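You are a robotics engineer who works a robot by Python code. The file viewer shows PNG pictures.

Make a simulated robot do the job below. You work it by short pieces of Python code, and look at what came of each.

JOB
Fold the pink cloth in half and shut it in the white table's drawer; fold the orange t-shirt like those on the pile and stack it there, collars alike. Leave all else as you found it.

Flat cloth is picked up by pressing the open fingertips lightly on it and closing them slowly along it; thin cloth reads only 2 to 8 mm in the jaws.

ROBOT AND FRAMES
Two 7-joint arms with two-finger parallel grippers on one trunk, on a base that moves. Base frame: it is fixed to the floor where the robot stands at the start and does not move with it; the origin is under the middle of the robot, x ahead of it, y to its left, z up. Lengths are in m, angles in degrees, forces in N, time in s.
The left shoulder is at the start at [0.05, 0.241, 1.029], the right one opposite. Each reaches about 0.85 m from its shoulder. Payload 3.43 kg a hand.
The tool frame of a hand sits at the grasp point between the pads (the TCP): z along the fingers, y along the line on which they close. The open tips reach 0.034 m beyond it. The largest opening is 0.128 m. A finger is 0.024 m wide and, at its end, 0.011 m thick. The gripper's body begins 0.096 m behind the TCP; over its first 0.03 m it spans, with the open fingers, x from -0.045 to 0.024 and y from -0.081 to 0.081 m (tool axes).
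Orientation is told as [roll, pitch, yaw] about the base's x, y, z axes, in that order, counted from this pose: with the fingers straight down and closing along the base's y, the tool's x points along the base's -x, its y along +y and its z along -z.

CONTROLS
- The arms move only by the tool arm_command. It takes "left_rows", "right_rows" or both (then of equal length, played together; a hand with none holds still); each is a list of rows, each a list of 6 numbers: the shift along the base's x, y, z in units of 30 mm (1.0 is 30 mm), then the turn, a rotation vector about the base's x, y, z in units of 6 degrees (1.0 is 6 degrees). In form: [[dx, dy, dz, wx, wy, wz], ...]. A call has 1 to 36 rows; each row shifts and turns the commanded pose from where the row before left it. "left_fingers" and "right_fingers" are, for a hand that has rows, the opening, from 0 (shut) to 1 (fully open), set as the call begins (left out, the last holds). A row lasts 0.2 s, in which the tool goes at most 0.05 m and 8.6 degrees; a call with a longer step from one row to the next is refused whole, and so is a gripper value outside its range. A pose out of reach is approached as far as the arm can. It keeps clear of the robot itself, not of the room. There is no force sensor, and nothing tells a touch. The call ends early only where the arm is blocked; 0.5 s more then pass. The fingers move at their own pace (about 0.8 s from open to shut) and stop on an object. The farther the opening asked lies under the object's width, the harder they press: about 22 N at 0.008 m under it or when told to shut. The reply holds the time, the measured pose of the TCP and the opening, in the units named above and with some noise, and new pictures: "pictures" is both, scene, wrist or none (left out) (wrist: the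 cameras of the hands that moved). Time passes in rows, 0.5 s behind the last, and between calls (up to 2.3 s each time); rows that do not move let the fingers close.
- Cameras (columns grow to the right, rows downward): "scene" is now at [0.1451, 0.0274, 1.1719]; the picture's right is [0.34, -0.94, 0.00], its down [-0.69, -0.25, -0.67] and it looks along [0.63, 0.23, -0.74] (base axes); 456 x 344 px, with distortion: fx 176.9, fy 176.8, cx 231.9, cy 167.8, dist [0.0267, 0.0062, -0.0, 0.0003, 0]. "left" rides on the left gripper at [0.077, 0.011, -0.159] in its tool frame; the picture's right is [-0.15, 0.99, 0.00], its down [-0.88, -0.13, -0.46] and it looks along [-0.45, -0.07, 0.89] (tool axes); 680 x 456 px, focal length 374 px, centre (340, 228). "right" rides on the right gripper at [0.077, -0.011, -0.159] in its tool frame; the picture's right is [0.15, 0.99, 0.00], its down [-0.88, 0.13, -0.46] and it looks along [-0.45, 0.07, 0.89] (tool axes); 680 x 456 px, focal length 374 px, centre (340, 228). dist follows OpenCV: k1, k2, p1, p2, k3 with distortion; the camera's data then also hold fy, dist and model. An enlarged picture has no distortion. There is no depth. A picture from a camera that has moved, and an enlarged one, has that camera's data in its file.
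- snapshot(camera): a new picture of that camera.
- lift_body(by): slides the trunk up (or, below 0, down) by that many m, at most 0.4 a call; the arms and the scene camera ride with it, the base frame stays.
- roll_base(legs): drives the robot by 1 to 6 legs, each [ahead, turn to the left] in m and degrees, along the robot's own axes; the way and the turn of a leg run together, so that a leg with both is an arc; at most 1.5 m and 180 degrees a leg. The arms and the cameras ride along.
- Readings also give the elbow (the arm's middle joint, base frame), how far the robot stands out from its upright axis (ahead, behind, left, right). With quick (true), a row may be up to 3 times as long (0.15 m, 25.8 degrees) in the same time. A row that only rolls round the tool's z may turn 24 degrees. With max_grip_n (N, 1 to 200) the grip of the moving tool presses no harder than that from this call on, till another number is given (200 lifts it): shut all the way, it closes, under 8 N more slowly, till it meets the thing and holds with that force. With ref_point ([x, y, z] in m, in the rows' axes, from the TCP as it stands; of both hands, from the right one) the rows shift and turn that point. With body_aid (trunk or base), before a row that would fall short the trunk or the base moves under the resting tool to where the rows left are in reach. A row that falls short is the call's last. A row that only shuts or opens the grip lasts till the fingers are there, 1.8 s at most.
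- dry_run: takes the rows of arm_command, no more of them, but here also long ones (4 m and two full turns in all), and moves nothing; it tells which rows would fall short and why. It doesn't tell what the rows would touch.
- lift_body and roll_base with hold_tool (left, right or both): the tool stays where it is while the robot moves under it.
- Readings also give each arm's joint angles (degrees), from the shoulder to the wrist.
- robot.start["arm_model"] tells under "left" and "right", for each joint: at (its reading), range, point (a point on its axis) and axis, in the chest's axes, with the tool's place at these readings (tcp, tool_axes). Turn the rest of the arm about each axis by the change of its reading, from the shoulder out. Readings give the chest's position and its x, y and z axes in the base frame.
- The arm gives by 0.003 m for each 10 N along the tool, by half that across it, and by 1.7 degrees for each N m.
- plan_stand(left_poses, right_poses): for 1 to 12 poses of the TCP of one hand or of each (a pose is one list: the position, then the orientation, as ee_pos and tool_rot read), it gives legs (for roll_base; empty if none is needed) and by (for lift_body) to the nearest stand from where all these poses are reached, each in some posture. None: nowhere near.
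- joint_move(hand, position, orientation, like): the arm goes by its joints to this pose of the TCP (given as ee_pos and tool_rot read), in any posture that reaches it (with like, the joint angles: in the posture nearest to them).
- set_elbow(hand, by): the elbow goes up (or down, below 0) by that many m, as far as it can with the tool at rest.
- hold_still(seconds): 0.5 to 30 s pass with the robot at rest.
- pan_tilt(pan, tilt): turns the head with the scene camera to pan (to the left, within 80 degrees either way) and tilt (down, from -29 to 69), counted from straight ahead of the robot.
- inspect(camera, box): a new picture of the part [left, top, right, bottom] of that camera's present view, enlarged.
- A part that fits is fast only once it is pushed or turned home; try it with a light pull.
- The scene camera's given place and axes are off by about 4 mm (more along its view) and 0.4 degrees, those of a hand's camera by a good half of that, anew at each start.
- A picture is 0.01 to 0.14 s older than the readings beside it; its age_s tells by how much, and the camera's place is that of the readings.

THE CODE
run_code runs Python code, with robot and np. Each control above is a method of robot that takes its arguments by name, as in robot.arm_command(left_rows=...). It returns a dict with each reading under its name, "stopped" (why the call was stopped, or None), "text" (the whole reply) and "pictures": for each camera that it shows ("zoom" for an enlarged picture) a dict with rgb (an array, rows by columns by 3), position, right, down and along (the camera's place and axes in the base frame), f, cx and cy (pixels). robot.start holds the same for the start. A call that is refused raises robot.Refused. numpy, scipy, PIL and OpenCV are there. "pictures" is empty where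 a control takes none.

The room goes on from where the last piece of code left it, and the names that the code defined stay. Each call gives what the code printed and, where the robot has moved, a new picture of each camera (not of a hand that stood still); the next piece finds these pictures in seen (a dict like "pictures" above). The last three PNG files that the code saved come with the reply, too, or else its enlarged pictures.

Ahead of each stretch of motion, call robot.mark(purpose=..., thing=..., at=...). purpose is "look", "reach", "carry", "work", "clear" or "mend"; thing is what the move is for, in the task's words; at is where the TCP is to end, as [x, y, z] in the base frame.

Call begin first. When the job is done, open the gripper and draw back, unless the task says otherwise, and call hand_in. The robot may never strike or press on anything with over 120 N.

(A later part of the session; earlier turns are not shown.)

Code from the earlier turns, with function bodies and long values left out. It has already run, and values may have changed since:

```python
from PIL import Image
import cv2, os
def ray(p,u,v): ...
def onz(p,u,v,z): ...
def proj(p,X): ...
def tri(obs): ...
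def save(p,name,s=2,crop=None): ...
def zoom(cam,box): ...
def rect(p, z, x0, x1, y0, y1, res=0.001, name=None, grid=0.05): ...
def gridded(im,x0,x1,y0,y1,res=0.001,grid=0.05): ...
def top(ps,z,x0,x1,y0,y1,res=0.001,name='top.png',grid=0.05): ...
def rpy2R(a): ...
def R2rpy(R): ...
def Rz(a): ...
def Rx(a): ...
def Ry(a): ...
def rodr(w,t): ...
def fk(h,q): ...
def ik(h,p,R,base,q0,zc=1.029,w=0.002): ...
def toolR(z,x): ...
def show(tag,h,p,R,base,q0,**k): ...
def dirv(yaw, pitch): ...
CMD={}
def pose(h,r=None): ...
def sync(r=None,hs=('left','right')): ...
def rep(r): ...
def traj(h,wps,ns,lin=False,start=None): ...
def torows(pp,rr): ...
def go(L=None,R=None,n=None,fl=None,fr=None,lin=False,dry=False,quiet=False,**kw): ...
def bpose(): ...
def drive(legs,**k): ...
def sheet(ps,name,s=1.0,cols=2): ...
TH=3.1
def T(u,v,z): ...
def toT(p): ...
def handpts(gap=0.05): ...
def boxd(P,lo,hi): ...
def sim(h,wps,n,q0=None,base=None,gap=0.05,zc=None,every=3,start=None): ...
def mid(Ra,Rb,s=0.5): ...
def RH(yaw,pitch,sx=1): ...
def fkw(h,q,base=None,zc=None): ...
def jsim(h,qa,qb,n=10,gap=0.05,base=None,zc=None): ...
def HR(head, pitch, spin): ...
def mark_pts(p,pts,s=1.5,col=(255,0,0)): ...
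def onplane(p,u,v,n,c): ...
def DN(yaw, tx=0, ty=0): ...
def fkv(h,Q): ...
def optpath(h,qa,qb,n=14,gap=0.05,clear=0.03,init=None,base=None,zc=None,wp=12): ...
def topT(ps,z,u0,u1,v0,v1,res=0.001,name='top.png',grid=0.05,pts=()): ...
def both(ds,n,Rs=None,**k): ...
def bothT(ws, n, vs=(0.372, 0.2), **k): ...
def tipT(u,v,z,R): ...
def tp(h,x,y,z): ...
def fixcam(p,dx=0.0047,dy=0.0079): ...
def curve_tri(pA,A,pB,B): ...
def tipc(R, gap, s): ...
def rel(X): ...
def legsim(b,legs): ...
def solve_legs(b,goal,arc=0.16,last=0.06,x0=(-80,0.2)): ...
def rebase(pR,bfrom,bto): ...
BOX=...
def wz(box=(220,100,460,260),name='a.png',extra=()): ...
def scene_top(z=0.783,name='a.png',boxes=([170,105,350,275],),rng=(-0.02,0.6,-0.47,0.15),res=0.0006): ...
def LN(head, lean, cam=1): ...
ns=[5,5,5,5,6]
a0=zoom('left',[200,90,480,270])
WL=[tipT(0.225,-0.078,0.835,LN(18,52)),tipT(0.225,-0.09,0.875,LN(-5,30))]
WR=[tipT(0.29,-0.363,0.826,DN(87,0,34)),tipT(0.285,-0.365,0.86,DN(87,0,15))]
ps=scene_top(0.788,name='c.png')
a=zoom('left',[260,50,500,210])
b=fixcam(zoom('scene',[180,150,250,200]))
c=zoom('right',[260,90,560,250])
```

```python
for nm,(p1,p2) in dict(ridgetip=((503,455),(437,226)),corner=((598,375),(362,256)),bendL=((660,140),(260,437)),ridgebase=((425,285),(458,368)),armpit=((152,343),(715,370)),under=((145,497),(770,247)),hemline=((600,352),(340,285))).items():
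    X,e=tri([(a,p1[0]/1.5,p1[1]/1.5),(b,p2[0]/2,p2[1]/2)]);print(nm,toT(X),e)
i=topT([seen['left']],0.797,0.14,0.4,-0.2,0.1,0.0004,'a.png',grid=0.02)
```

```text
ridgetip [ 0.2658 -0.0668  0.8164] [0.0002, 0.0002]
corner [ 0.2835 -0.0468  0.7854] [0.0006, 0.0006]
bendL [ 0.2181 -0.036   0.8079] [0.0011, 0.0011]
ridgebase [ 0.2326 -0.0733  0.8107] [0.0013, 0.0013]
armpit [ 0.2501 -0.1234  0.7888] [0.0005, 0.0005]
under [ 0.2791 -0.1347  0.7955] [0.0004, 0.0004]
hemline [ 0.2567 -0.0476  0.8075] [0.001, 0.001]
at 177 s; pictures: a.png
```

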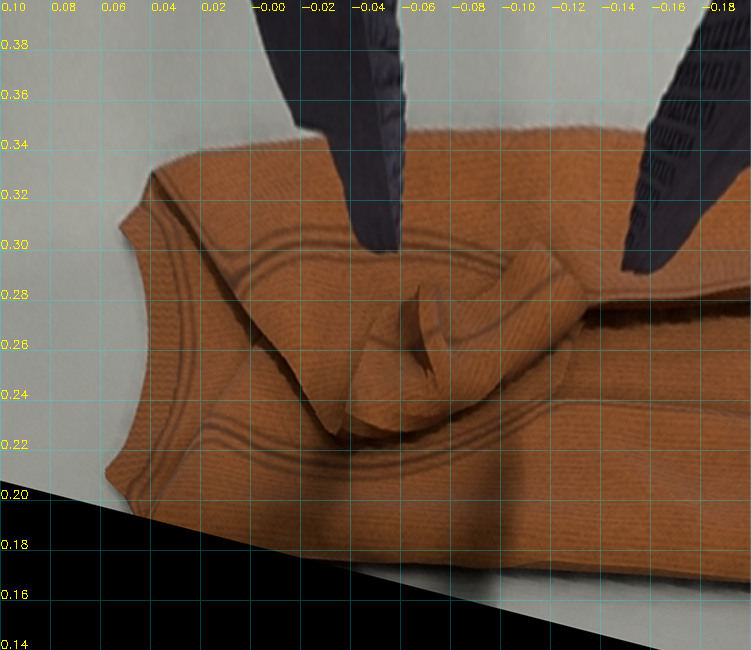

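```python
Rw=LN(18,35); hvec=np.array([np.cos(np.radians(18)),np.sin(np.radians(18))])
def sw(u,v,z): return tipT(u+0.01*hvec[0],v+0.01*hvec[1],z+0.007,Rw)
WL=[(sw(0.285,-0.056,0.835)[0],mid(CMD['left'][1],Rw,0.8)),sw(0.296,-0.051,0.801),sw(0.26,-0.062,0.799),sw(0.208,-0.078,0.799),sw(0.192,-0.083,0.812),sw(0.19,-0.09,0.85)]
ns=[5,4,4,6,3,4]
go(L=WL,n=ns,dry=True)
robot.mark(purpose='work',thing='orange t-shirt',at=list(map(float,WL[-1][0])))
r=go(L=WL,n=ns,fl=0.02)
a=zoom('left',[200,30,560,270]); save(a,'a.png',1.5)
ps=scene_top(0.79,name='c.png')
```

```text
left rows 26 max step 0.022 m 3.8 deg
every row is in reach
t 182.3 stopped None base [0.3438, 0.2236, 3.6] chest z 1.0283
  left [0.7083, 0.2727, 0.8846] [-0.4, -35.0, 21.1] gap 0.0201 q [115.6, 7.3, -97.6, 124.1, 82.8, -96.0, 132.3] dev(mm) [-0.4  0.7 -0.3]
  right [0.8179, 0.0056, 0.892] [-15.1, -0.7, 90.3] gap 0.0476 q [122.3, 55.1, -111.4, 114.8, 95.8, -79.6, -29.4] dev(mm) [-0.6  0.1 -0.8]
at 182 s; pictures: scene, left, a.png, c.png
```

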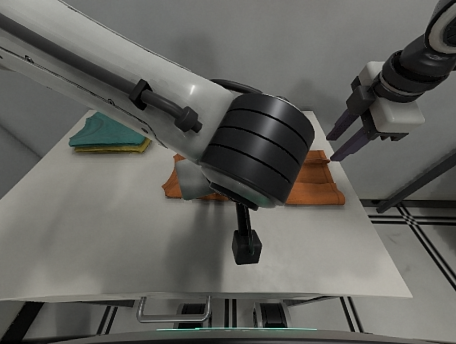

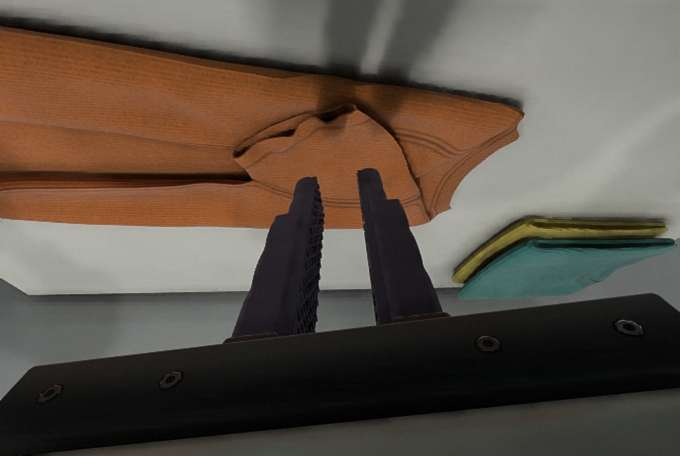

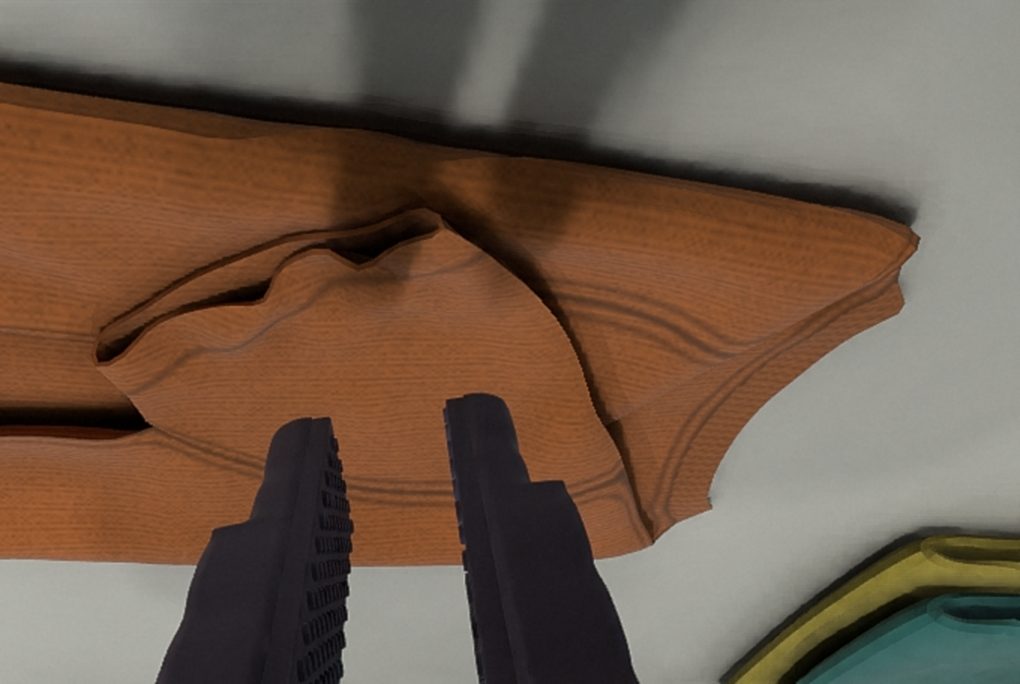

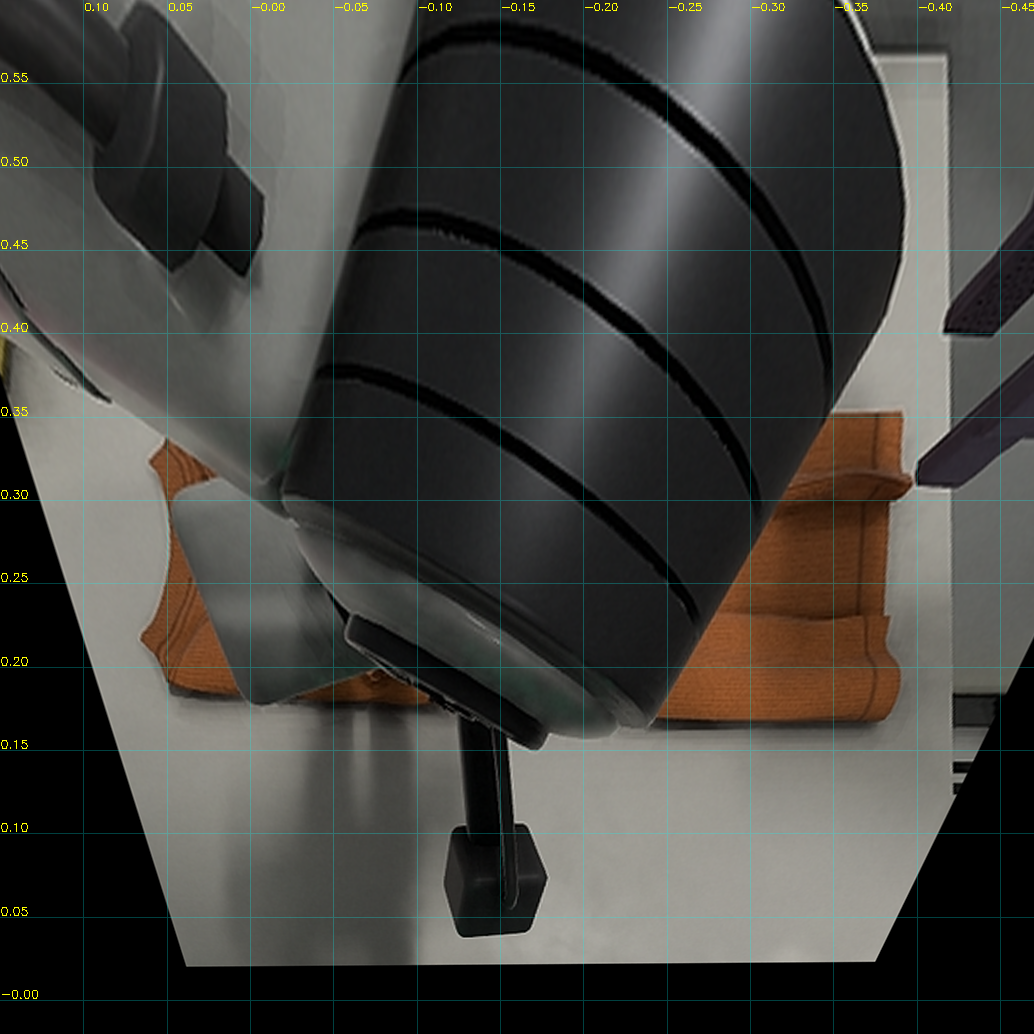

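```python
import glob
fs=sorted(glob.glob('/workdir/runs/start0/*'));print(len(fs));print([os.path.basename(f) for f in fs if 'zoom' not in f])
f=[x for x in fs if x.endswith('right.png')][-1]; print(Image.open(f).info)
```

```text
7
['a.png', 'b.png', 'c.png', 'now.json', 'pics', 'printed.txt', 'top.png']
Traceback (most recent call last):
  File "code87", line 3, in <module>
    f=[x for x in fs if x.endswith('right.png')][-1]; print(Image.open(f).info)
      ~~~~~~~~~~~~~~~~~~~~~~~~~~~~~~~~~~~~~~~~~~^^^^
IndexError: list index out of range
at 182 s; pictures: none, as the robot has not moved
```

```python
def handcam(h,pos,rot):
    R=rpy2R(rot);s=1 if h=='left' else -1
    return dict(position=np.array(pos)+R@np.array([0.077,0.011*s,-0.159]),right=R@np.array([-0.146*s,0.989,0]),down=R@np.array([-0.881,-0.13*s,-0.455]),along=R@np.array([-0.45,-0.066*s,0.89]),f=374.3,cx=340,cy=228)
def relray(p,uv,b):
    o,d=ray(p,*uv);B=Rz(b[2]);return B.T@(o-np.r_[b[:2],0]),B.T@d
b2=np.array([0.341,0.2229,3.6]); b1=np.array([0.0542,0.4758,7.2])
views=[(handcam('left',(0.6027,0.3212,0.8834),(0.2,0,-86.6)),b2,[(20,82),(50,120),(100,128),(130,155),(160,200),(190,270),(215,340)]),
(handcam('right',(0.7818,0.0226,0.8359),(34.8,-0.1,93.0)),b2,[(515,162),(570,162),(500,180),(455,325),(480,335),(505,250),(530,228),(590,218)]),
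(handcam('right',(0.6857,0.0176,0.8166),(0.1,0.1,93.1)),b2,[(680,265),(640,275),(612,320),(610,350)]),
(handcam('right',(0.3315,0.1839,0.8157),(-14.6,-33.7,91.9)),b1,[(552,340),(580,290),(630,255),(680,235)]),
(handcam('left',(0.3847,0.6783,0.9),(0.1,-0.1,-87.0)),b1,[(20,197),(60,245),(110,280),(160,350)])]
for p,b,uvs in views:
    print('cam',relray(p,(340,228),b)[0].round(3))
    for uv in uvs:
        o,d=relray(p,uv,b); print('  ',uv,' x,y at z=.85/.8/.75/.7/.65:',[tuple((o+d*(z-o[2])/d[2])[:2].round(3).tolist()) for z in (0.85,0.8,0.75,0.7,0.65)])
```

```text
cam [0.278 0.159 1.042]
   (20, 82)  x,y at z=.85/.8/.75/.7/.65: [(0.124, 0.162), (0.084, 0.163), (0.044, 0.164), (0.004, 0.166), (-0.036, 0.167)]
   (50, 120)  x,y at z=.85/.8/.75/.7/.65: [(0.129, 0.144), (0.091, 0.14), (0.052, 0.136), (0.013, 0.132), (-0.025, 0.128)]
   (100, 128)  x,y at z=.85/.8/.75/.7/.65: [(0.152, 0.136), (0.12, 0.13), (0.087, 0.124), (0.054, 0.119), (0.022, 0.113)]
   (130, 155)  x,y at z=.85/.8/.75/.7/.65: [(0.162, 0.121), (0.132, 0.111), (0.101, 0.101), (0.071, 0.091), (0.041, 0.081)]
   (160, 200)  x,y at z=.85/.8/.75/.7/.65: [(0.168, 0.094), (0.139, 0.077), (0.111, 0.06), (0.082, 0.043), (0.054, 0.026)]
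   (190, 270)  x,y at z=.85/.8/.75/.7/.65: [(0.169, 0.047), (0.141, 0.018), (0.113, -0.011), (0.084, -0.04), (0.056, -0.07)]
   (215, 340)  x,y at z=.85/.8/.75/.7/.65: [(0.167, -0.01), (0.138, -0.054), (0.11, -0.098), (0.081, -0.142), (0.052, -0.186)]
cam [ 0.526 -0.306  0.96 ]
   (515, 162)  x,y at z=.85/.8/.75/.7/.65: [(0.317, -0.254), (0.222, -0.231), (0.127, -0.208), (0.031, -0.184), (-0.064, -0.161)]
   (570, 162)  x,y at z=.85/.8/.75/.7/.65: [(0.245, -0.25), (0.117, -0.224), (-0.01, -0.199), (-0.138, -0.173), (-0.266, -0.147)]
   (500, 180)  x,y at z=.85/.8/.75/.7/.65: [(0.326, -0.244), (0.235, -0.216), (0.144, -0.188), (0.053, -0.16), (-0.038, -0.132)]
   (455, 325)  x,y at z=.85/.8/.75/.7/.65: [(0.317, -0.13), (0.222, -0.051), (0.127, 0.029), (0.032, 0.109), (-0.063, 0.189)]
   (480, 335)  x,y at z=.85/.8/.75/.7/.65: [(0.272, -0.101), (0.157, -0.008), (0.041, 0.085), (-0.075, 0.178), (-0.19, 0.271)]
   (505, 250)  x,y at z=.85/.8/.75/.7/.65: [(0.287, -0.188), (0.179, -0.134), (0.07, -0.08), (-0.039, -0.027), (-0.147, 0.027)]
   (530, 228)  x,y at z=.85/.8/.75/.7/.65: [(0.263, -0.201), (0.144, -0.153), (0.024, -0.106), (-0.095, -0.058), (-0.215, -0.01)]
   (590, 218)  x,y at z=.85/.8/.75/.7/.65: [(0.155, -0.191), (-0.014, -0.139), (-0.182, -0.087), (-0.351, -0.035), (-0.52, 0.017)]
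cam [ 0.342 -0.303  0.976]
   (680, 265)  x,y at z=.85/.8/.75/.7/.65: [(0.196, -0.242), (0.139, -0.218), (0.081, -0.193), (0.023, -0.169), (-0.035, -0.145)]
   (640, 275)  x,y at z=.85/.8/.75/.7/.65: [(0.21, -0.235), (0.157, -0.208), (0.105, -0.181), (0.053, -0.154), (0.0, -0.127)]
   (612, 320)  x,y at z=.85/.8/.75/.7/.65: [(0.21, -0.212), (0.158, -0.175), (0.106, -0.139), (0.053, -0.103), (0.001, -0.066)]
   (610, 350)  x,y at z=.85/.8/.75/.7/.65: [(0.203, -0.195), (0.148, -0.152), (0.093, -0.109), (0.038, -0.066), (-0.017, -0.023)]
cam [ 0.195 -0.472  0.903]
   (552, 340)  x,y at z=.85/.8/.75/.7/.65: [(0.147, -0.329), (0.102, -0.196), (0.057, -0.062), (0.012, 0.072), (-0.033, 0.206)]
   (580, 290)  x,y at z=.85/.8/.75/.7/.65: [(0.155, -0.371), (0.117, -0.277), (0.078, -0.183), (0.04, -0.088), (0.002, 0.006)]
   (630, 255)  x,y at z=.85/.8/.75/.7/.65: [(0.153, -0.392), (0.113, -0.318), (0.074, -0.243), (0.034, -0.168), (-0.006, -0.094)]
   (680, 235)  x,y at z=.85/.8/.75/.7/.65: [(0.149, -0.402), (0.106, -0.337), (0.063, -0.272), (0.02, -0.207), (-0.024, -0.142)]
cam [0.37  0.236 1.059]
   (20, 197)  x,y at z=.85/.8/.75/.7/.65: [(0.164, 0.194), (0.115, 0.184), (0.065, 0.173), (0.016, 0.163), (-0.033, 0.153)]
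   (60, 245)  x,y at z=.85/.8/.75/.7/.65: [(0.169, 0.158), (0.121, 0.14), (0.073, 0.121), (0.025, 0.103), (-0.023, 0.084)]
   (110, 280)  x,y at z=.85/.8/.75/.7/.65: [(0.187, 0.127), (0.143, 0.1), (0.099, 0.074), (0.056, 0.048), (0.012, 0.022)]
   (160, 350)  x,y at z=.85/.8/.75/.7/.65: [(0.192, 0.06), (0.15, 0.018), (0.107, -0.024), (0.065, -0.066), (0.022, -0.108)]
at 182 s; pictures: none, as the robot has not moved
```

```python
def TL(yaw,tv=0,tu=0): # lean about the closing axis (tu, toward +u) first, then toward +v (tv)
    return Rz(TH)@Rx(tv)@Ry(-tu)@rpy2R([0,0,yaw])
RLh=TL(0,4,14); RRh=TL(180,4,-4)
WL=[tipT(0.19,-0.22,0.86,mid(CMD['left'][1],RLh,0.6)),tipT(0.199,-0.372,0.83,RLh)]
WR=[tipT(0.31,-0.37,0.855,mid(CMD['right'][1],RRh,0.6)),tipT(0.326,-0.376,0.83,RRh)]
ns=[8,8]
WL2=[tipT(0.199,-0.372,0.786,RLh),tipT(0.203,-0.30,0.885,TL(0,-5,14)),tipT(0.208,-0.175,0.945,TL(0,-10,14)),tipT(0.213,-0.06,0.89,TL(0,-10,14)),tipT(0.216,0.0,0.812,TL(0,-10,14))]
WR2=[tipT(0.326,-0.376,0.784,RRh),tipT(0.327,-0.30,0.885,TL(180,0,-4)),tipT(0.328,-0.175,0.945,TL(180,5,-4)),tipT(0.329,-0.06,0.89,TL(180,10,-4)),tipT(0.329,0.0,0.812,TL(180,12,-4))]
ns2=[3,4,4,4,4]
go(L=WL+WL2,R=WR+WR2,n=ns+ns2,dry=True)
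sim('left',WL+WL2,ns+ns2,gap=0.04,every=4);sim('right',WR+WR2,ns+ns2,gap=0.04,every=4)
```

```text
left rows 35 max step 0.041 m 2.3 deg
right rows 35 max step 0.042 m 7.1 deg
left hand would fall short: row 10, 11, 12, 13, 14, 15, 16 (row 10: the arm would meet the robot's body; short by 0.006 m and 0.0 degrees; another posture of the arm reaches the last pose; with body_aid the robot looks for a place from which the rows are in reach)
4 [0.71  0.209 0.891] [114.  -1. -94. 111.  88. -95. 122.] err 0.000 0.0 elb [0.66 0.46 1.15] {'top': 0.074, 'drawer': 0.104, 'handle': 0.242, 'pile': 0.302}
8 [0.712 0.142 0.891] [112. -10. -91.  96.  91. -94. 111.] err 0.000 0.0 elb [0.66 0.41 1.14] {'top': 0.074, 'drawer': 0.104, 'handle': 0.263, 'pile': 0.365}
12 [0.724 0.049 0.883] [108. -21. -90.  77.  90. -91. 100.] err 0.012 4.0 elb [0.65 0.35 1.12] {'top': 0.065, 'drawer': 0.099, 'handle': 0.314, 'pile': 0.447}
16 [ 0.734 -0.008  0.863] [103. -21. -90.  74.  88. -82.  94.] err 0.035 11.6 elb [0.66 0.36 1.09] {'top': 0.045, 'drawer': 0.089, 'handle': 0.35, 'pile': 0.488}
20 [ 0.734 -0.001  0.831] [ 96. -21. -90.  75.  82. -83.  95.] err 0.028 9.3 elb [0.67 0.36 1.06] {'top': 0.014, 'drawer': 0.058, 'handle': 0.335, 'pile': 0.468}
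24 [0.733 0.097 0.938] [112.  -9. -85.  85.  97. -88.  95.] err 0.000 0.0 elb [0.66 0.42 1.14] {'top': 0.119, 'drawer': 0.149, 'handle': 0.324, 'pile': 0.402}
28 [0.731 0.228 0.972] [111.  18. -80. 107. 100. -90.  93.] err 0.000 0.0 elb [0.65 0.56 1.14] {'top': 0.151, 'drawer': 0.181, 'handle': 0.307, 'pile': 0.305}
32 [0.73  0.331 0.905] [104.  38. -84. 123.  94. -86.  87.] err 0.000 0.0 elb [0.61 0.66 1.09] {'top': 0.085, 'drawer': 0.115, 'handle': 0.261, 'pile': 0.196}
35 [0.73  0.372 0.844] [ 97.  48. -89. 129.  85. -80.  83.] err 0.000 0.0 elb [0.59 0.7  1.06] {'top': 0.024, 'drawer': 0.054, 'handle': 0.23, 'pile': 0.153}
4 [0.836 0.001 0.892] [ 119.   55. -109.  107.  102.  -80.  -65.] err 0.000 0.0 elb [ 0.6  -0.25  1.12] {'top': 0.072, 'drawer': 0.122, 'handle': 0.426, 'pile': 0.485}
8 [ 0.85  -0.002  0.889] [ 115.   52. -107.   96.  107.  -84. -100.] err 0.000 0.0 elb [ 0.61 -0.23  1.11] {'top': 0.071, 'drawer': 0.116, 'handle': 0.443, 'pile': 0.474}
12 [ 0.864 -0.004  0.881] [ 112.   48. -106.   88.  109.  -87. -122.] err 0.000 0.0 elb [ 0.63 -0.22  1.11] {'top': 0.064, 'drawer': 0.108, 'handle': 0.442, 'pile': 0.474}
16 [ 0.871 -0.005  0.864] [ 108.   44. -105.   83.  109.  -90. -143.] err 0.000 0.0 elb [ 0.65 -0.2   1.1 ] {'top': 0.047, 'drawer': 0.093, 'handle': 0.435, 'pile': 0.474}
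20 [0.871 0.003 0.83 ] [ 105.   43. -107.   84.  107.  -86. -141.] err 0.000 0.0 elb [ 0.65 -0.2   1.09] {'top': 0.014, 'drawer': 0.06, 'handle': 0.422, 'pile': 0.456}
24 [0.867 0.1   0.939] [ 114.   27. -102.   75.  114.  -97. -133.] err 0.000 0.0 elb [ 0.68 -0.12  1.14] {'top': 0.123, 'drawer': 0.153, 'handle': 0.412, 'pile': 0.399}
28 [0.861 0.225 0.973] [ 114.   10.  -97.   61.  119.  -97. -128.] err 0.000 0.0 elb [ 0.69 -0.03  1.15] {'top': 0.155, 'drawer': 0.185, 'handle': 0.402, 'pile': 0.287}
32 [0.857 0.326 0.906] [ 107.   -3.  -98.   53.  118.  -87. -125.] err 0.000 0.0 elb [0.7  0.04 1.11] {'top': 0.086, 'drawer': 0.116, 'handle': 0.359, 'pile': 0.168}
35 [0.854 0.366 0.845] [ 100.   -8. -100.   48.  116.  -81. -125.] err 0.000 0.0 elb [0.7  0.07 1.08] {'top': 0.025, 'drawer': 0.055, 'handle': 0.335, 'pile': 0.12}
at 182 s; pictures: scene
```

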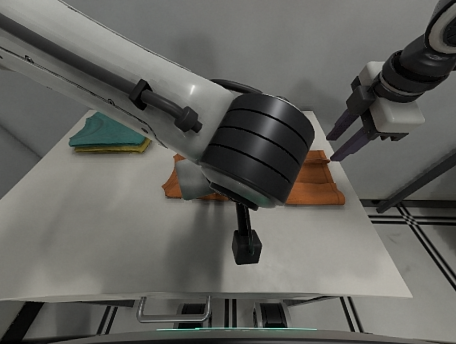

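```python
def segd(a,b,c,d):
    s=np.linspace(0,1,12)[:,None];P=a+(b-a)*s;Q=c+(d-c)*s;return np.linalg.norm(P[:,None]-Q[None],axis=2).min()
def margin(h,pR,base,zc,q0):
    q,e,a,pts=ik(h,*pR,base,q0,zc=zc)
    dist=np.linalg.norm(pts[5]-pts[1])
    return q,e,dist,pts
def evalstand(base,zc,pairs,verbose=False):
    qL=[100,10,-90,80,90,-90,60];qR=[100,30,-100,80,100,-90,-120];worst=0;j2=99;dm=9
    for L,R in pairs:
        qL,eL,dL,pL=margin('left',L,base,zc,qL);qR,eR,dR,pR=margin('right',R,base,zc,qR)
        dd=min(segd(pL[3],pL[5],pR[3],pR[5]),segd(pL[5],L[0],pR[3],pR[5]),segd(pL[3],pL[5],pR[5],R[0]))
        worst=max(worst,dL+5*eL,dR+5*eR);j2=min(j2,qL[1],qR[1]);dm=min(dm,dd)
        if verbose: print(' L',np.round(qL),'%.3f %.3f'%(dL,eL),' R',np.round(qR),'%.3f %.3f'%(dR,eR),'sep %.3f'%dd)
    return worst,j2,dm
pairs=[(tipT(0.199,-0.372,0.786,TL(0,4,10)),tipT(0.326,-0.376,0.784,TL(180,4,0))),(tipT(0.216,0.0,0.812,TL(0,-10,14)),tipT(0.329,0.0,0.812,TL(180,12,4)))]
b0=np.array(bpose())
for turn in (-8,-12,-16,-20):
    for adv in (0,0.03,0.06):
        b=legsim(b0,[[0,turn],[adv,0]])
        print(turn,adv,toT(np.r_[b[:2],0])[:2].round(3),np.round(evalstand(b,1.13,pairs),3))
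```

```text
-8 0 [-0.186 -0.122] [  0.614 -21.      0.133]
-8 0.03 [-0.156 -0.125] [  0.594 -21.      0.138]
-8 0.06 [-0.127 -0.129] [  0.579 -21.      0.145]
-12 0 [-0.186 -0.122] [  0.6   -21.      0.107]
-12 0.03 [-0.157 -0.127] [  0.567 -21.      0.116]
-12 0.06 [-0.127 -0.133] [  0.546 -21.      0.126]
-16 0 [-0.186 -0.122] [  0.646 -21.      0.089]
-16 0.03 [-0.157 -0.13 ] [  0.612 -21.      0.103]
-16 0.06 [-0.128 -0.138] [  0.582 -21.      0.117]
-20 0 [-0.186 -0.122] [  0.693 -21.      0.079]
-20 0.03 [-0.158 -0.132] [  0.663 -21.      0.096]
-20 0.06 [-0.129 -0.142] [  0.637 -21.      0.11 ]
at 182 s; pictures: none, as the robot has not moved
```

```python
def PAIR(v,z,tv,uf,un,lf=10,ln=18,dv=0): return (tipT(uf,v+dv,z,TL(-180,tv,lf)),tipT(un,v,z,TL(0,tv,ln)))
hem=PAIR(-0.374,0.787,4,0.328,0.202); midp=PAIR(-0.19,0.945,-5,0.33,0.208); endp=PAIR(0.005,0.812,-18,0.33,0.216)
def evalstand(base,zc,pairs):
    qL=[100,10,-90,80,90,-90,-120];qR=[100,30,-100,80,100,-90,40]
    for L,R in pairs:
        qL,eL,dL,pL=margin('left',L,base,zc,qL);qR,eR,dR,pR=margin('right',R,base,zc,qR)
        dd=min(segd(pL[3],pL[5],pR[3],pR[5]),segd(pL[5],L[0],pR[3],pR[5]),segd(pL[3],pL[5],pR[5],R[0]))
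        print('   L',np.round(qL),'%.3f %.3f'%(dL,eL),' R',np.round(qR),'%.3f %.3f'%(dR,eR),'sep %.3f'%dd)
for turn in (-24,-30):
    b=legsim(b0,[[-0.015,turn]]);print(turn,toT(np.r_[b[:2],0])[:2].round(3));evalstand(b,1.13,[hem,midp])
    for t2 in (30,40):
        b3=legsim(b,[[0,t2]]);print('  then',t2);evalstand(b3,1.13,[midp,endp])
```

```text
-24 [-0.201 -0.119]
   L [  85.  -12.  -99.   38.   82.  -82. -105.] 0.589 0.000  R [  86.   35. -101.  110.   69.  -65.   58.] 0.381 0.000 sep 0.151
   L [100.  36. -88.  98.  89. -91. -94.] 0.431 0.000  R [105.  -1. -90.  99.  86. -88.  76.] 0.428 0.000 sep 0.152
  then 30
   L [  99.  -10.  -88.   58.   91.  -86. -118.] 0.553 0.000  R [111.  31. -96. 125.  90. -92.  98.] 0.318 0.000 sep 0.132
   L [  82.   32.  -90.   88.   87.  -65. -130.] 0.468 0.000  R [  94.  -19. -108.   74.   83.  -93.   96.] 0.512 0.000 sep 0.112
  then 40
   L [ 101.  -21.  -90.   50.   95.  -81. -125.] 0.570 0.008  R [112.  43. -97. 134.  92. -95. 105.] 0.277 0.000 sep 0.121
   L [  84.   16.  -93.   74.   93.  -64. -138.] 0.510 0.000  R [  94.   -7. -108.   85.   83.  -94.  105.] 0.478 0.000 sep 0.099
-30 [-0.2   -0.118]
   L [ 86.  -0. -99.  52.  82. -83. -97.] 0.565 0.000  R [  86.   27. -101.  104.   71.  -64.   54.] 0.406 0.000 sep 0.155
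   L [100.  45. -89. 104.  89. -91. -90.] 0.406 0.000  R [105.  -7. -89.  94.  86. -87.  71.] 0.447 0.000 sep 0.154
  then 30
   L [  99.   -1.  -88.   67.   90.  -87. -112.] 0.530 0.000  R [110.  25. -95. 120.  90. -90.  94.] 0.341 0.000 sep 0.140
   L [  82.   41.  -91.   95.   86.  -64. -126.] 0.442 0.000  R [  76.  -21.  -90.   71.   57. -107.   86.] 0.521 0.004 sep 0.125
  then 40
   L [  99.  -17.  -87.   51.   91.  -86. -122.] 0.568 0.000  R [111.  36. -96. 129.  91. -93. 101.] 0.301 0.000 sep 0.126
   L [  82.   25.  -89.   83.   88.  -66. -133.] 0.485 0.000  R [  94.  -14. -108.   78.   83.  -93.  100.] 0.498 0.000 sep 0.107
at 182 s; pictures: none, as the robot has not moved
```

```python
robot.mark(purpose='reach',thing='orange t-shirt',at=list(map(float,hem[0][0])))
r=robot.lift_body(by=0.10); sync(r); rep(r)
r=drive([[-0.012,-27]])
print(toT(np.r_[bpose()[:2],0]),toT(CMD['left'][0]),toT(CMD['right'][0]))
a=zoom('right',[380,100,680,400]); save(a,'a.png',1.2)
```

```text
t 184.0 stopped None base [0.3439, 0.2235, 3.6] chest z 1.1284
  left [0.708, 0.2725, 0.9841] [-0.3, -35.1, 21.1] gap 0.0201 q [116.0, 7.1, -98.0, 124.1, 83.0, -95.6, 132.5] dev(mm) [0. 0. 0.]
  right [0.8181, 0.0053, 0.9907] [-15.1, -0.7, 90.3] gap 0.0476 q [121.9, 55.2, -111.2, 114.8, 95.6, -79.6, -29.4] dev(mm) [0. 0. 0.]
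t: 191.7
left_ee_pos: [0.6897, 0.1377, 0.9846]
left_tool_rot: [-0.4, -35.1, -0.1]
left_finger_gap: 0.0201
left_joint angles: [116.0, 7.2, -98.0, 124.0, 83.0, -95.6, 132.3]
left_elbow: [0.724, 0.373, 1.262]
right_ee_pos: [0.6949, -0.151, 0.9919]
right_tool_rot: [-15.1, -0.7, 69.0]
right_finger_gap: 0.0476
right_joint angles: [122.0, 55.2, -111.1, 114.8, 95.7, -79.7, -29.4]
right_elbow: [0.389, -0.302, 1.224]
trunk travel left (down, up): [-0.3, 0.101]
robot x, y, heading: [0.3315, 0.227, -17.9]
stands out: [0.51, 0.28, 0.32, 0.55]
chest position: [0.3302, 0.2261, 1.1284]
chest axes: [[0.9524, -0.305, 0.0], [0.305, 0.9524, 0.0], [0.0, 0.0, 1.0]]
head pan, tilt: [0.0, 50.1]
stopped in leg 1: the robot was blocked; the commanded pose is now the measured one
t 191.7 stopped stopped in leg 1: the robot was blocked; the commanded pose is now the measured one base [0.3315, 0.227, -17.9] chest z 1.1284
  left [0.6897, 0.1377, 0.9846] [-0.4, -35.1, -0.1] gap 0.0201 q [116.0, 7.2, -98.0, 124.0, 83.0, -95.6, 132.3] dev(mm) [0. 0. 0.]
  right [0.6949, -0.151, 0.9919] [-15.1, -0.7, 69.0] gap 0.0476 q [122.0, 55.2, -111.1, 114.8, 95.7, -79.7, -29.4] dev(mm) [0. 0. 0.]
[-0.1981 -0.1175  0.    ] [ 0.1547 -0.226   0.9846] [ 0.1443 -0.5146  0.9919]
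at 192 s; pictures: scene, right, left, a.png
```

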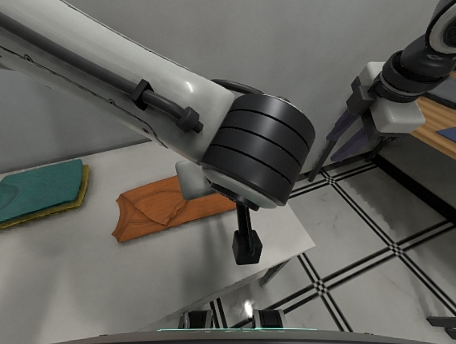

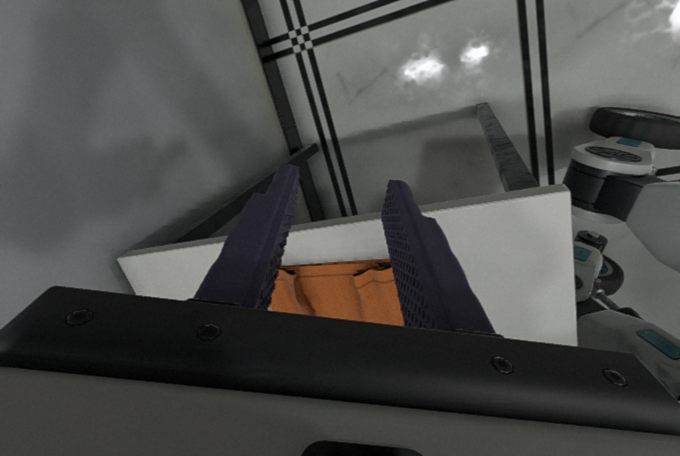

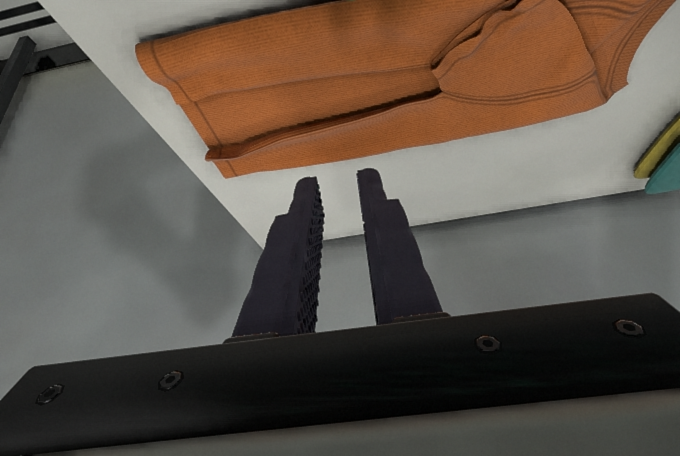

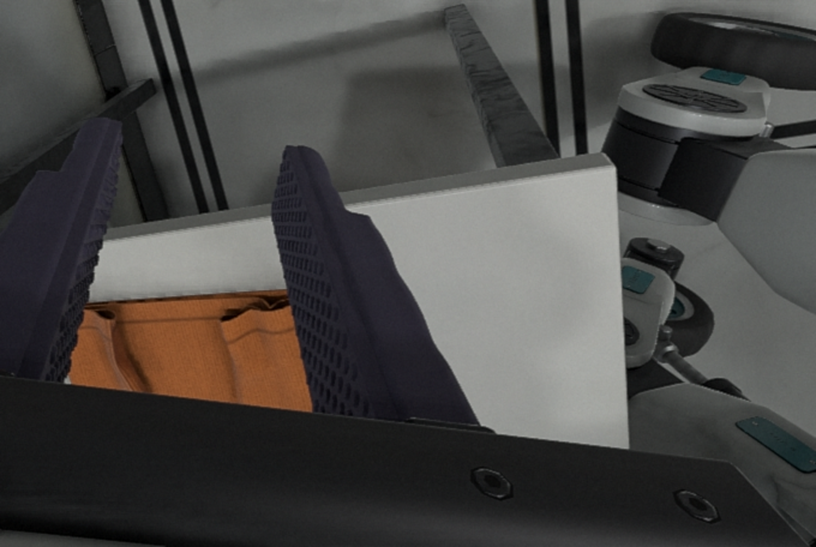

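```python
SR=seen['right']; b3=np.array([0.3302,0.2261,-17.9])
for uv in ((578,318),(600,310),(578,250),(600,182),(640,180),(570,180)):
    o,d=relray(SR,uv,b3); out=[]
    for yy in ((0.08,0.13,0.18) if uv[1]>240 else (-0.08,-0.13,-0.18)):
        X=o+d*(yy-o[1])/d[1]; out.append((X.round(3).tolist(),toT(Rz(b3[2])@X+np.r_[b3[:2],0]).round(3).tolist()))
    print(uv,out)
print('table corner',toT(onz(SR,571,192,0.78)),toT(onz(SR,118,259,0.78)))
i=topT([seen['left']],0.79,0.1,0.45,-0.45,0.1,0.0006,'a.png')
hem=PAIR(-0.374,0.787,4,0.328,0.202,17,24); midp=PAIR(-0.19,0.945,-5,0.33,0.208,17,24); endp=PAIR(0.005,0.812,-15,0.33,0.216,17,28)
evalstand(bpose(),1.128,[hem,midp]);evalstand(legsim(bpose(),[[0,28]]),1.128,[midp,endp])
```

```text
(578, 318) [([0.117, 0.08, 0.525], [-0.062, -0.085, 0.525]), ([0.078, 0.13, 0.448], [-0.08, -0.025, 0.448]), ([0.039, 0.18, 0.371], [-0.098, 0.036, 0.371])]
(600, 310) [([0.067, 0.08, 0.483], [-0.108, -0.068, 0.483]), ([0.023, 0.13, 0.4], [-0.132, -0.005, 0.4]), ([-0.022, 0.18, 0.318], [-0.156, 0.058, 0.318])]
(578, 250) [([0.036, 0.08, 0.231], [-0.137, -0.057, 0.231]), ([-0.012, 0.13, 0.118], [-0.164, 0.007, 0.118]), ([-0.061, 0.18, 0.004], [-0.192, 0.072, 0.004])]
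(600, 182) [([0.032, -0.08, 0.184], [-0.198, -0.204, 0.184]), ([0.113, -0.13, 0.382], [-0.14, -0.28, 0.382]), ([0.195, -0.18, 0.58], [-0.082, -0.356, 0.58])]
(640, 180) [([-0.084, -0.08, 0.103], [-0.306, -0.163, 0.103]), ([0.021, -0.13, 0.318], [-0.226, -0.247, 0.318]), ([0.126, -0.18, 0.532], [-0.146, -0.332, 0.532])]
(570, 180) [([0.104, -0.08, 0.209], [-0.131, -0.23, 0.209]), ([0.17, -0.13, 0.402], [-0.087, -0.301, 0.402]), ([0.237, -0.18, 0.595], [-0.043, -0.371, 0.595])]
table corner [-0.0008 -0.4271  0.78  ] [ 0.5708 -0.4256  0.78  ]
   L [  85.  -15. -102.   44.   77.  -80.  -98.] 0.581 0.000  R [  83.   42. -100.  119.   58.  -64.   64.] 0.345 0.000 sep 0.145
   L [101.  32. -91. 102.  84. -89. -88.] 0.414 0.000  R [102.   3. -88. 108.  78. -91.  83.] 0.392 0.000 sep 0.145
   L [ 100.   -7.  -89.   69.   85.  -83. -109.] 0.526 0.000  R [110.  31. -95. 131.  85. -94. 104.] 0.291 0.000 sep 0.134
   L [  84.   33.  -95.   96.   77.  -61. -119.] 0.438 0.000  R [  93.  -17. -109.   86.   73.  -93.  107.] 0.474 0.000 sep 0.136
at 192 s; pictures: a.png
```

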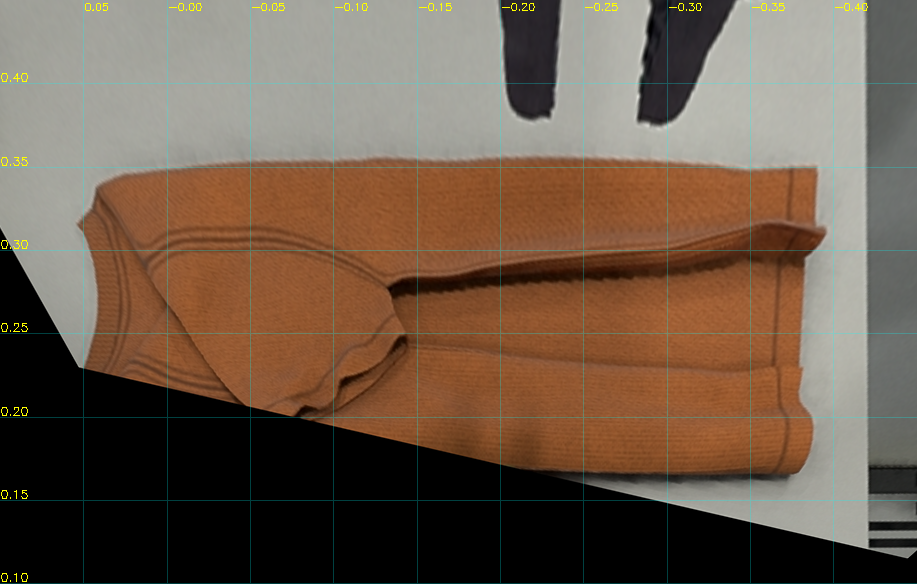

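```python
s=robot.snapshot(camera='scene')
print(s['text'])
from PIL import Image
Image.fromarray(s['pictures']['scene']['rgb']).resize((1368,1032),Image.LANCZOS).save('s.png')
```

```text
taken
at 192 s; pictures: s.png
```

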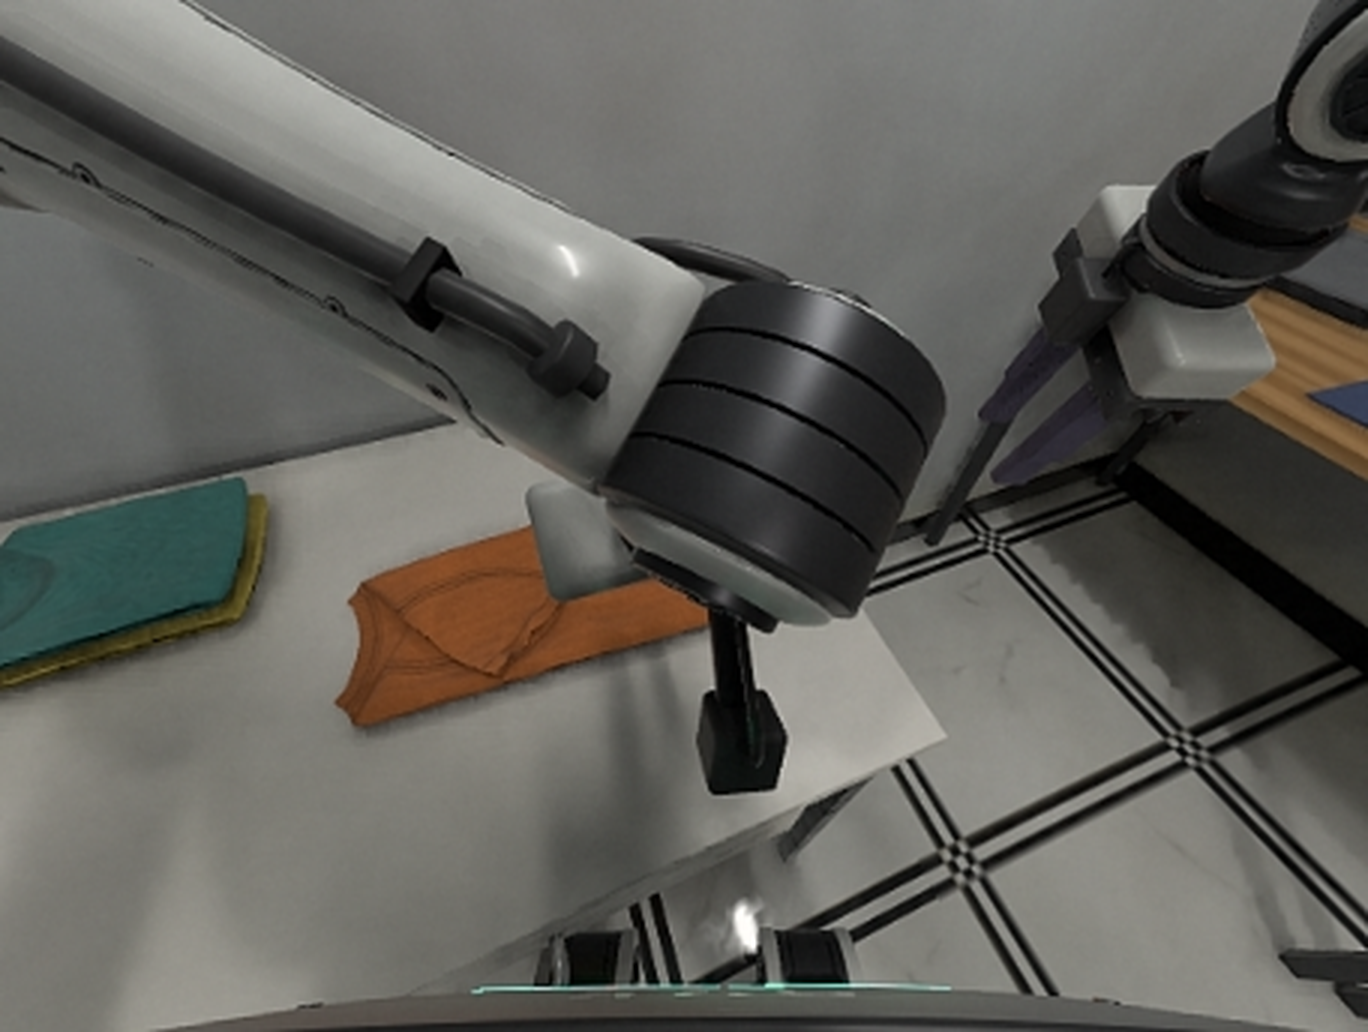

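```python
print(BOX)
print(bpose(), [ (h,toT(CMD[h][0]).round(3)) for h in CMD])
```

```text
{'top': ([0, -0.425, 0.75], [0.58, 0.432, 0.78]), 'drawer': ([-0.0, -0.3, 0.63], [0.45, 0.3, 0.75]), 'handle': ([-0.04, -0.075, 0.684], [0, 0.078, 0.699]), 'pile': ([0.33, 0.15, 0.78], [0.515, 0.375, 0.828])}
[0.3315, 0.227, -17.9] [('left', array([ 0.155, -0.226,  0.985])), ('right', array([ 0.144, -0.515,  0.992]))]
at 192 s; pictures: none, as the robot has not moved
```

```python
hov=PAIR(-0.374,0.83,4,0.328,0.202,17,24)
hem=PAIR(-0.374,0.787,4,0.328,0.202,17,24)
R0=CMD['left'][1]; print(np.round((Rz(-TH)@R0),2))
Lw=[(T(0.22,-0.27,0.98),TL(-60,0,28)),(T(0.28,-0.32,0.95),TL(-120,2,22)),hov[0]]
Rw=[(T(0.15,-0.49,0.98),mid(CMD['right'][1],hov[1][1],0.33)),(T(0.16,-0.44,0.94),mid(CMD['right'][1],hov[1][1],0.66)),hov[1]]
qL=sim('left',Lw,[8,8,8]); qR=sim('right',Rw,[8,8,8])
r=go(L=Lw,R=Rw,n=[8,8,8],dry=True)
```

```text
[[-0.82  0.06  0.57]
 [ 0.05  1.   -0.04]
 [-0.58 -0.01 -0.82]]
3 [0.716 0.123 0.984] [ 118.    9. -104.  129.   70.  -90.  115.] err 0.000 0.0 elb [0.72 0.38 1.27] {'top': 0.167, 'drawer': 0.197, 'handle': 0.328, 'pile': 0.402}
6 [0.741 0.108 0.982] [ 120.   13. -112.  133.   54.  -80.   98.] err 0.000 0.0 elb [0.73 0.41 1.28] {'top': 0.161, 'drawer': 0.191, 'handle': 0.305, 'pile': 0.395}
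9 [0.766 0.092 0.979] [ 123.   20. -120.  131.   45.  -60.   76.] err 0.000 0.0 elb [0.72 0.45 1.28] {'top': 0.154, 'drawer': 0.184, 'handle': 0.314, 'pile': 0.352}
12 [0.791 0.075 0.97 ] [ 129.   22. -128.  119.   66.  -32.   37.] err 0.000 0.0 elb [0.71 0.46 1.3 ] {'top': 0.143, 'drawer': 0.173, 'handle': 0.363, 'pile': 0.353}
15 [0.813 0.057 0.955] [ 116.   23. -118.  100.  104.  -40.  -27.] err 0.000 0.0 elb [0.74 0.46 1.25] {'top': 0.129, 'drawer': 0.16, 'handle': 0.392, 'pile': 0.359}
18 [0.832 0.038 0.935] [ 110.   12. -113.   81.  112.  -57.  -57.] err 0.000 0.0 elb [0.75 0.4  1.22] {'top': 0.111, 'drawer': 0.142, 'handle': 0.412, 'pile': 0.409}
21 [0.848 0.018 0.903] [ 106.   -2. -115.   64.  109.  -68.  -78.] err 0.000 0.0 elb [0.73 0.32 1.2 ] {'top': 0.083, 'drawer': 0.117, 'handle': 0.417, 'pile': 0.442}
24 [ 0.861 -0.004  0.862] [  99.  -17. -122.   46.  103.  -74.  -98.] err 0.000 0.0 elb [0.7  0.25 1.17] {'top': 0.044, 'drawer': 0.088, 'handle': 0.416, 'pile': 0.473}
3 [ 0.696 -0.144  0.99 ] [ 122.   55. -111.  115.   96.  -78.  -21.] err 0.000 0.0 elb [ 0.39 -0.3   1.22] {'top': 0.178, 'drawer': 0.269, 'handle': 0.495, 'pile': 0.667}
6 [ 0.698 -0.134  0.984] [ 121.   55. -111.  116.   96.  -76.  -12.] err 0.000 0.0 elb [ 0.39 -0.3   1.22] {'top': 0.17, 'drawer': 0.257, 'handle': 0.483, 'pile': 0.651}
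9 [ 0.7   -0.122  0.977] [ 120.   55. -111.  117.   96.  -74.   -2.] err 0.000 0.0 elb [ 0.39 -0.3   1.22] {'top': 0.161, 'drawer': 0.243, 'handle': 0.47, 'pile': 0.633}
12 [ 0.702 -0.104  0.964] [ 118.   54. -112.  119.   94.  -70.   10.] err 0.000 0.0 elb [ 0.4  -0.3   1.22] {'top': 0.144, 'drawer': 0.222, 'handle': 0.451, 'pile': 0.611}
15 [ 0.705 -0.083  0.947] [ 116.   52. -112.  121.   90.  -66.   23.] err 0.000 0.0 elb [ 0.41 -0.3   1.21] {'top': 0.127, 'drawer': 0.196, 'handle': 0.427, 'pile': 0.585}
18 [ 0.71  -0.061  0.925] [ 113.   49. -113.  122.   85.  -63.   37.] err 0.000 0.0 elb [ 0.43 -0.29  1.21] {'top': 0.107, 'drawer': 0.165, 'handle': 0.401, 'pile': 0.558}
21 [ 0.72  -0.037  0.896] [ 108.   45. -114.  123.   77.  -59.   52.] err 0.000 0.0 elb [ 0.45 -0.28  1.19] {'top': 0.08, 'drawer': 0.128, 'handle': 0.374, 'pile': 0.528}
24 [ 0.731 -0.01   0.861] [ 102.   40. -114.  121.   68.  -57.   69.] err 0.000 0.0 elb [ 0.48 -0.27  1.17] {'top': 0.043, 'drawer': 0.086, 'handle': 0.349, 'pile': 0.495}
left rows 24 max step 0.016 m 8.4 deg
right rows 24 max step 0.016 m 3.0 deg
every row is in reach
at 192 s; pictures: scene
```

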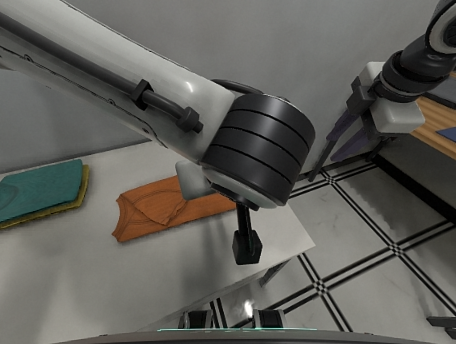

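```python
robot.mark(purpose='reach',thing='orange t-shirt hem',at=[float(x) for x in hem[0][0]])
r=go(L=Lw,R=Rw,n=[8,8,8],fl=0.042,fr=0.042)
a,b=wz(box=(170,60,510,330),name='a.png')
```

```text
t 196.9 stopped None base [0.3315, 0.227, -17.9] chest z 1.1284
  left [0.861, -0.0039, 0.8625] [-4.2, 16.8, -178.3] gap 0.0421 q [97.4, -16.2, -117.1, 45.7, 98.3, -75.8, -98.8] dev(mm) [ 0.1 -0.4  0.1]
  right [0.7313, -0.0099, 0.8608] [4.2, -24.0, 1.4] gap 0.0416 q [101.8, 39.8, -114.0, 120.8, 67.5, -57.1, 68.9] dev(mm) [ 0.1  0.5 -0.2]
a.png cell 680 456
at 197 s; pictures: scene, right, left, a.png
```

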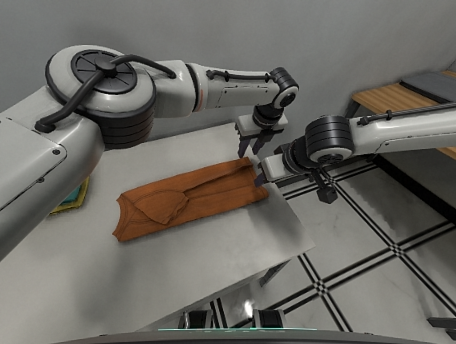

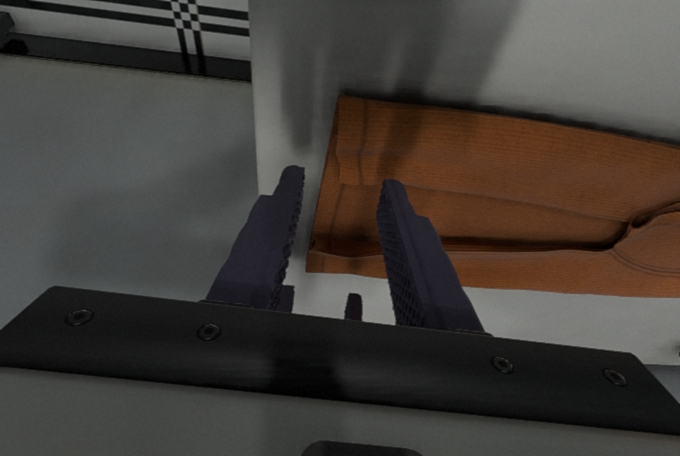

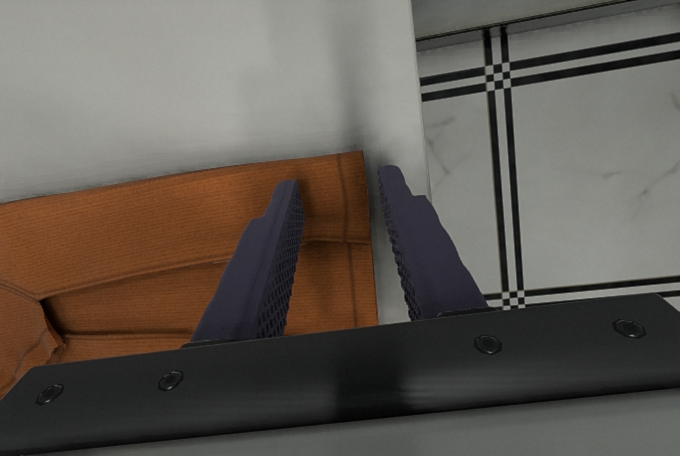

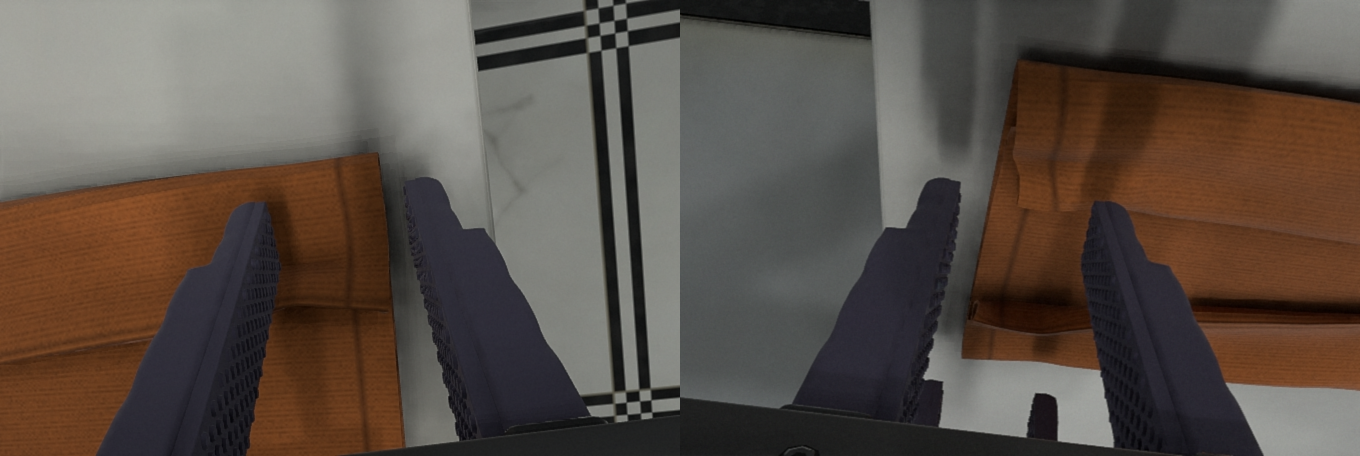

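```python
pl=seen['left'];pr=seen['right']
topT(pl,0.785,0.12,0.42,-0.44,-0.15,0.0004,'a.png',grid=0.02)
topT(pr,0.785,0.12,0.42,-0.44,-0.15,0.0004,'b.png',grid=0.02)
z=fixcam(zoom('scene',[105,135,285,255])); Image.fromarray(z['rgb']).save('c.png')
```

```text
at 197 s; pictures: a.png, b.png, c.png
```

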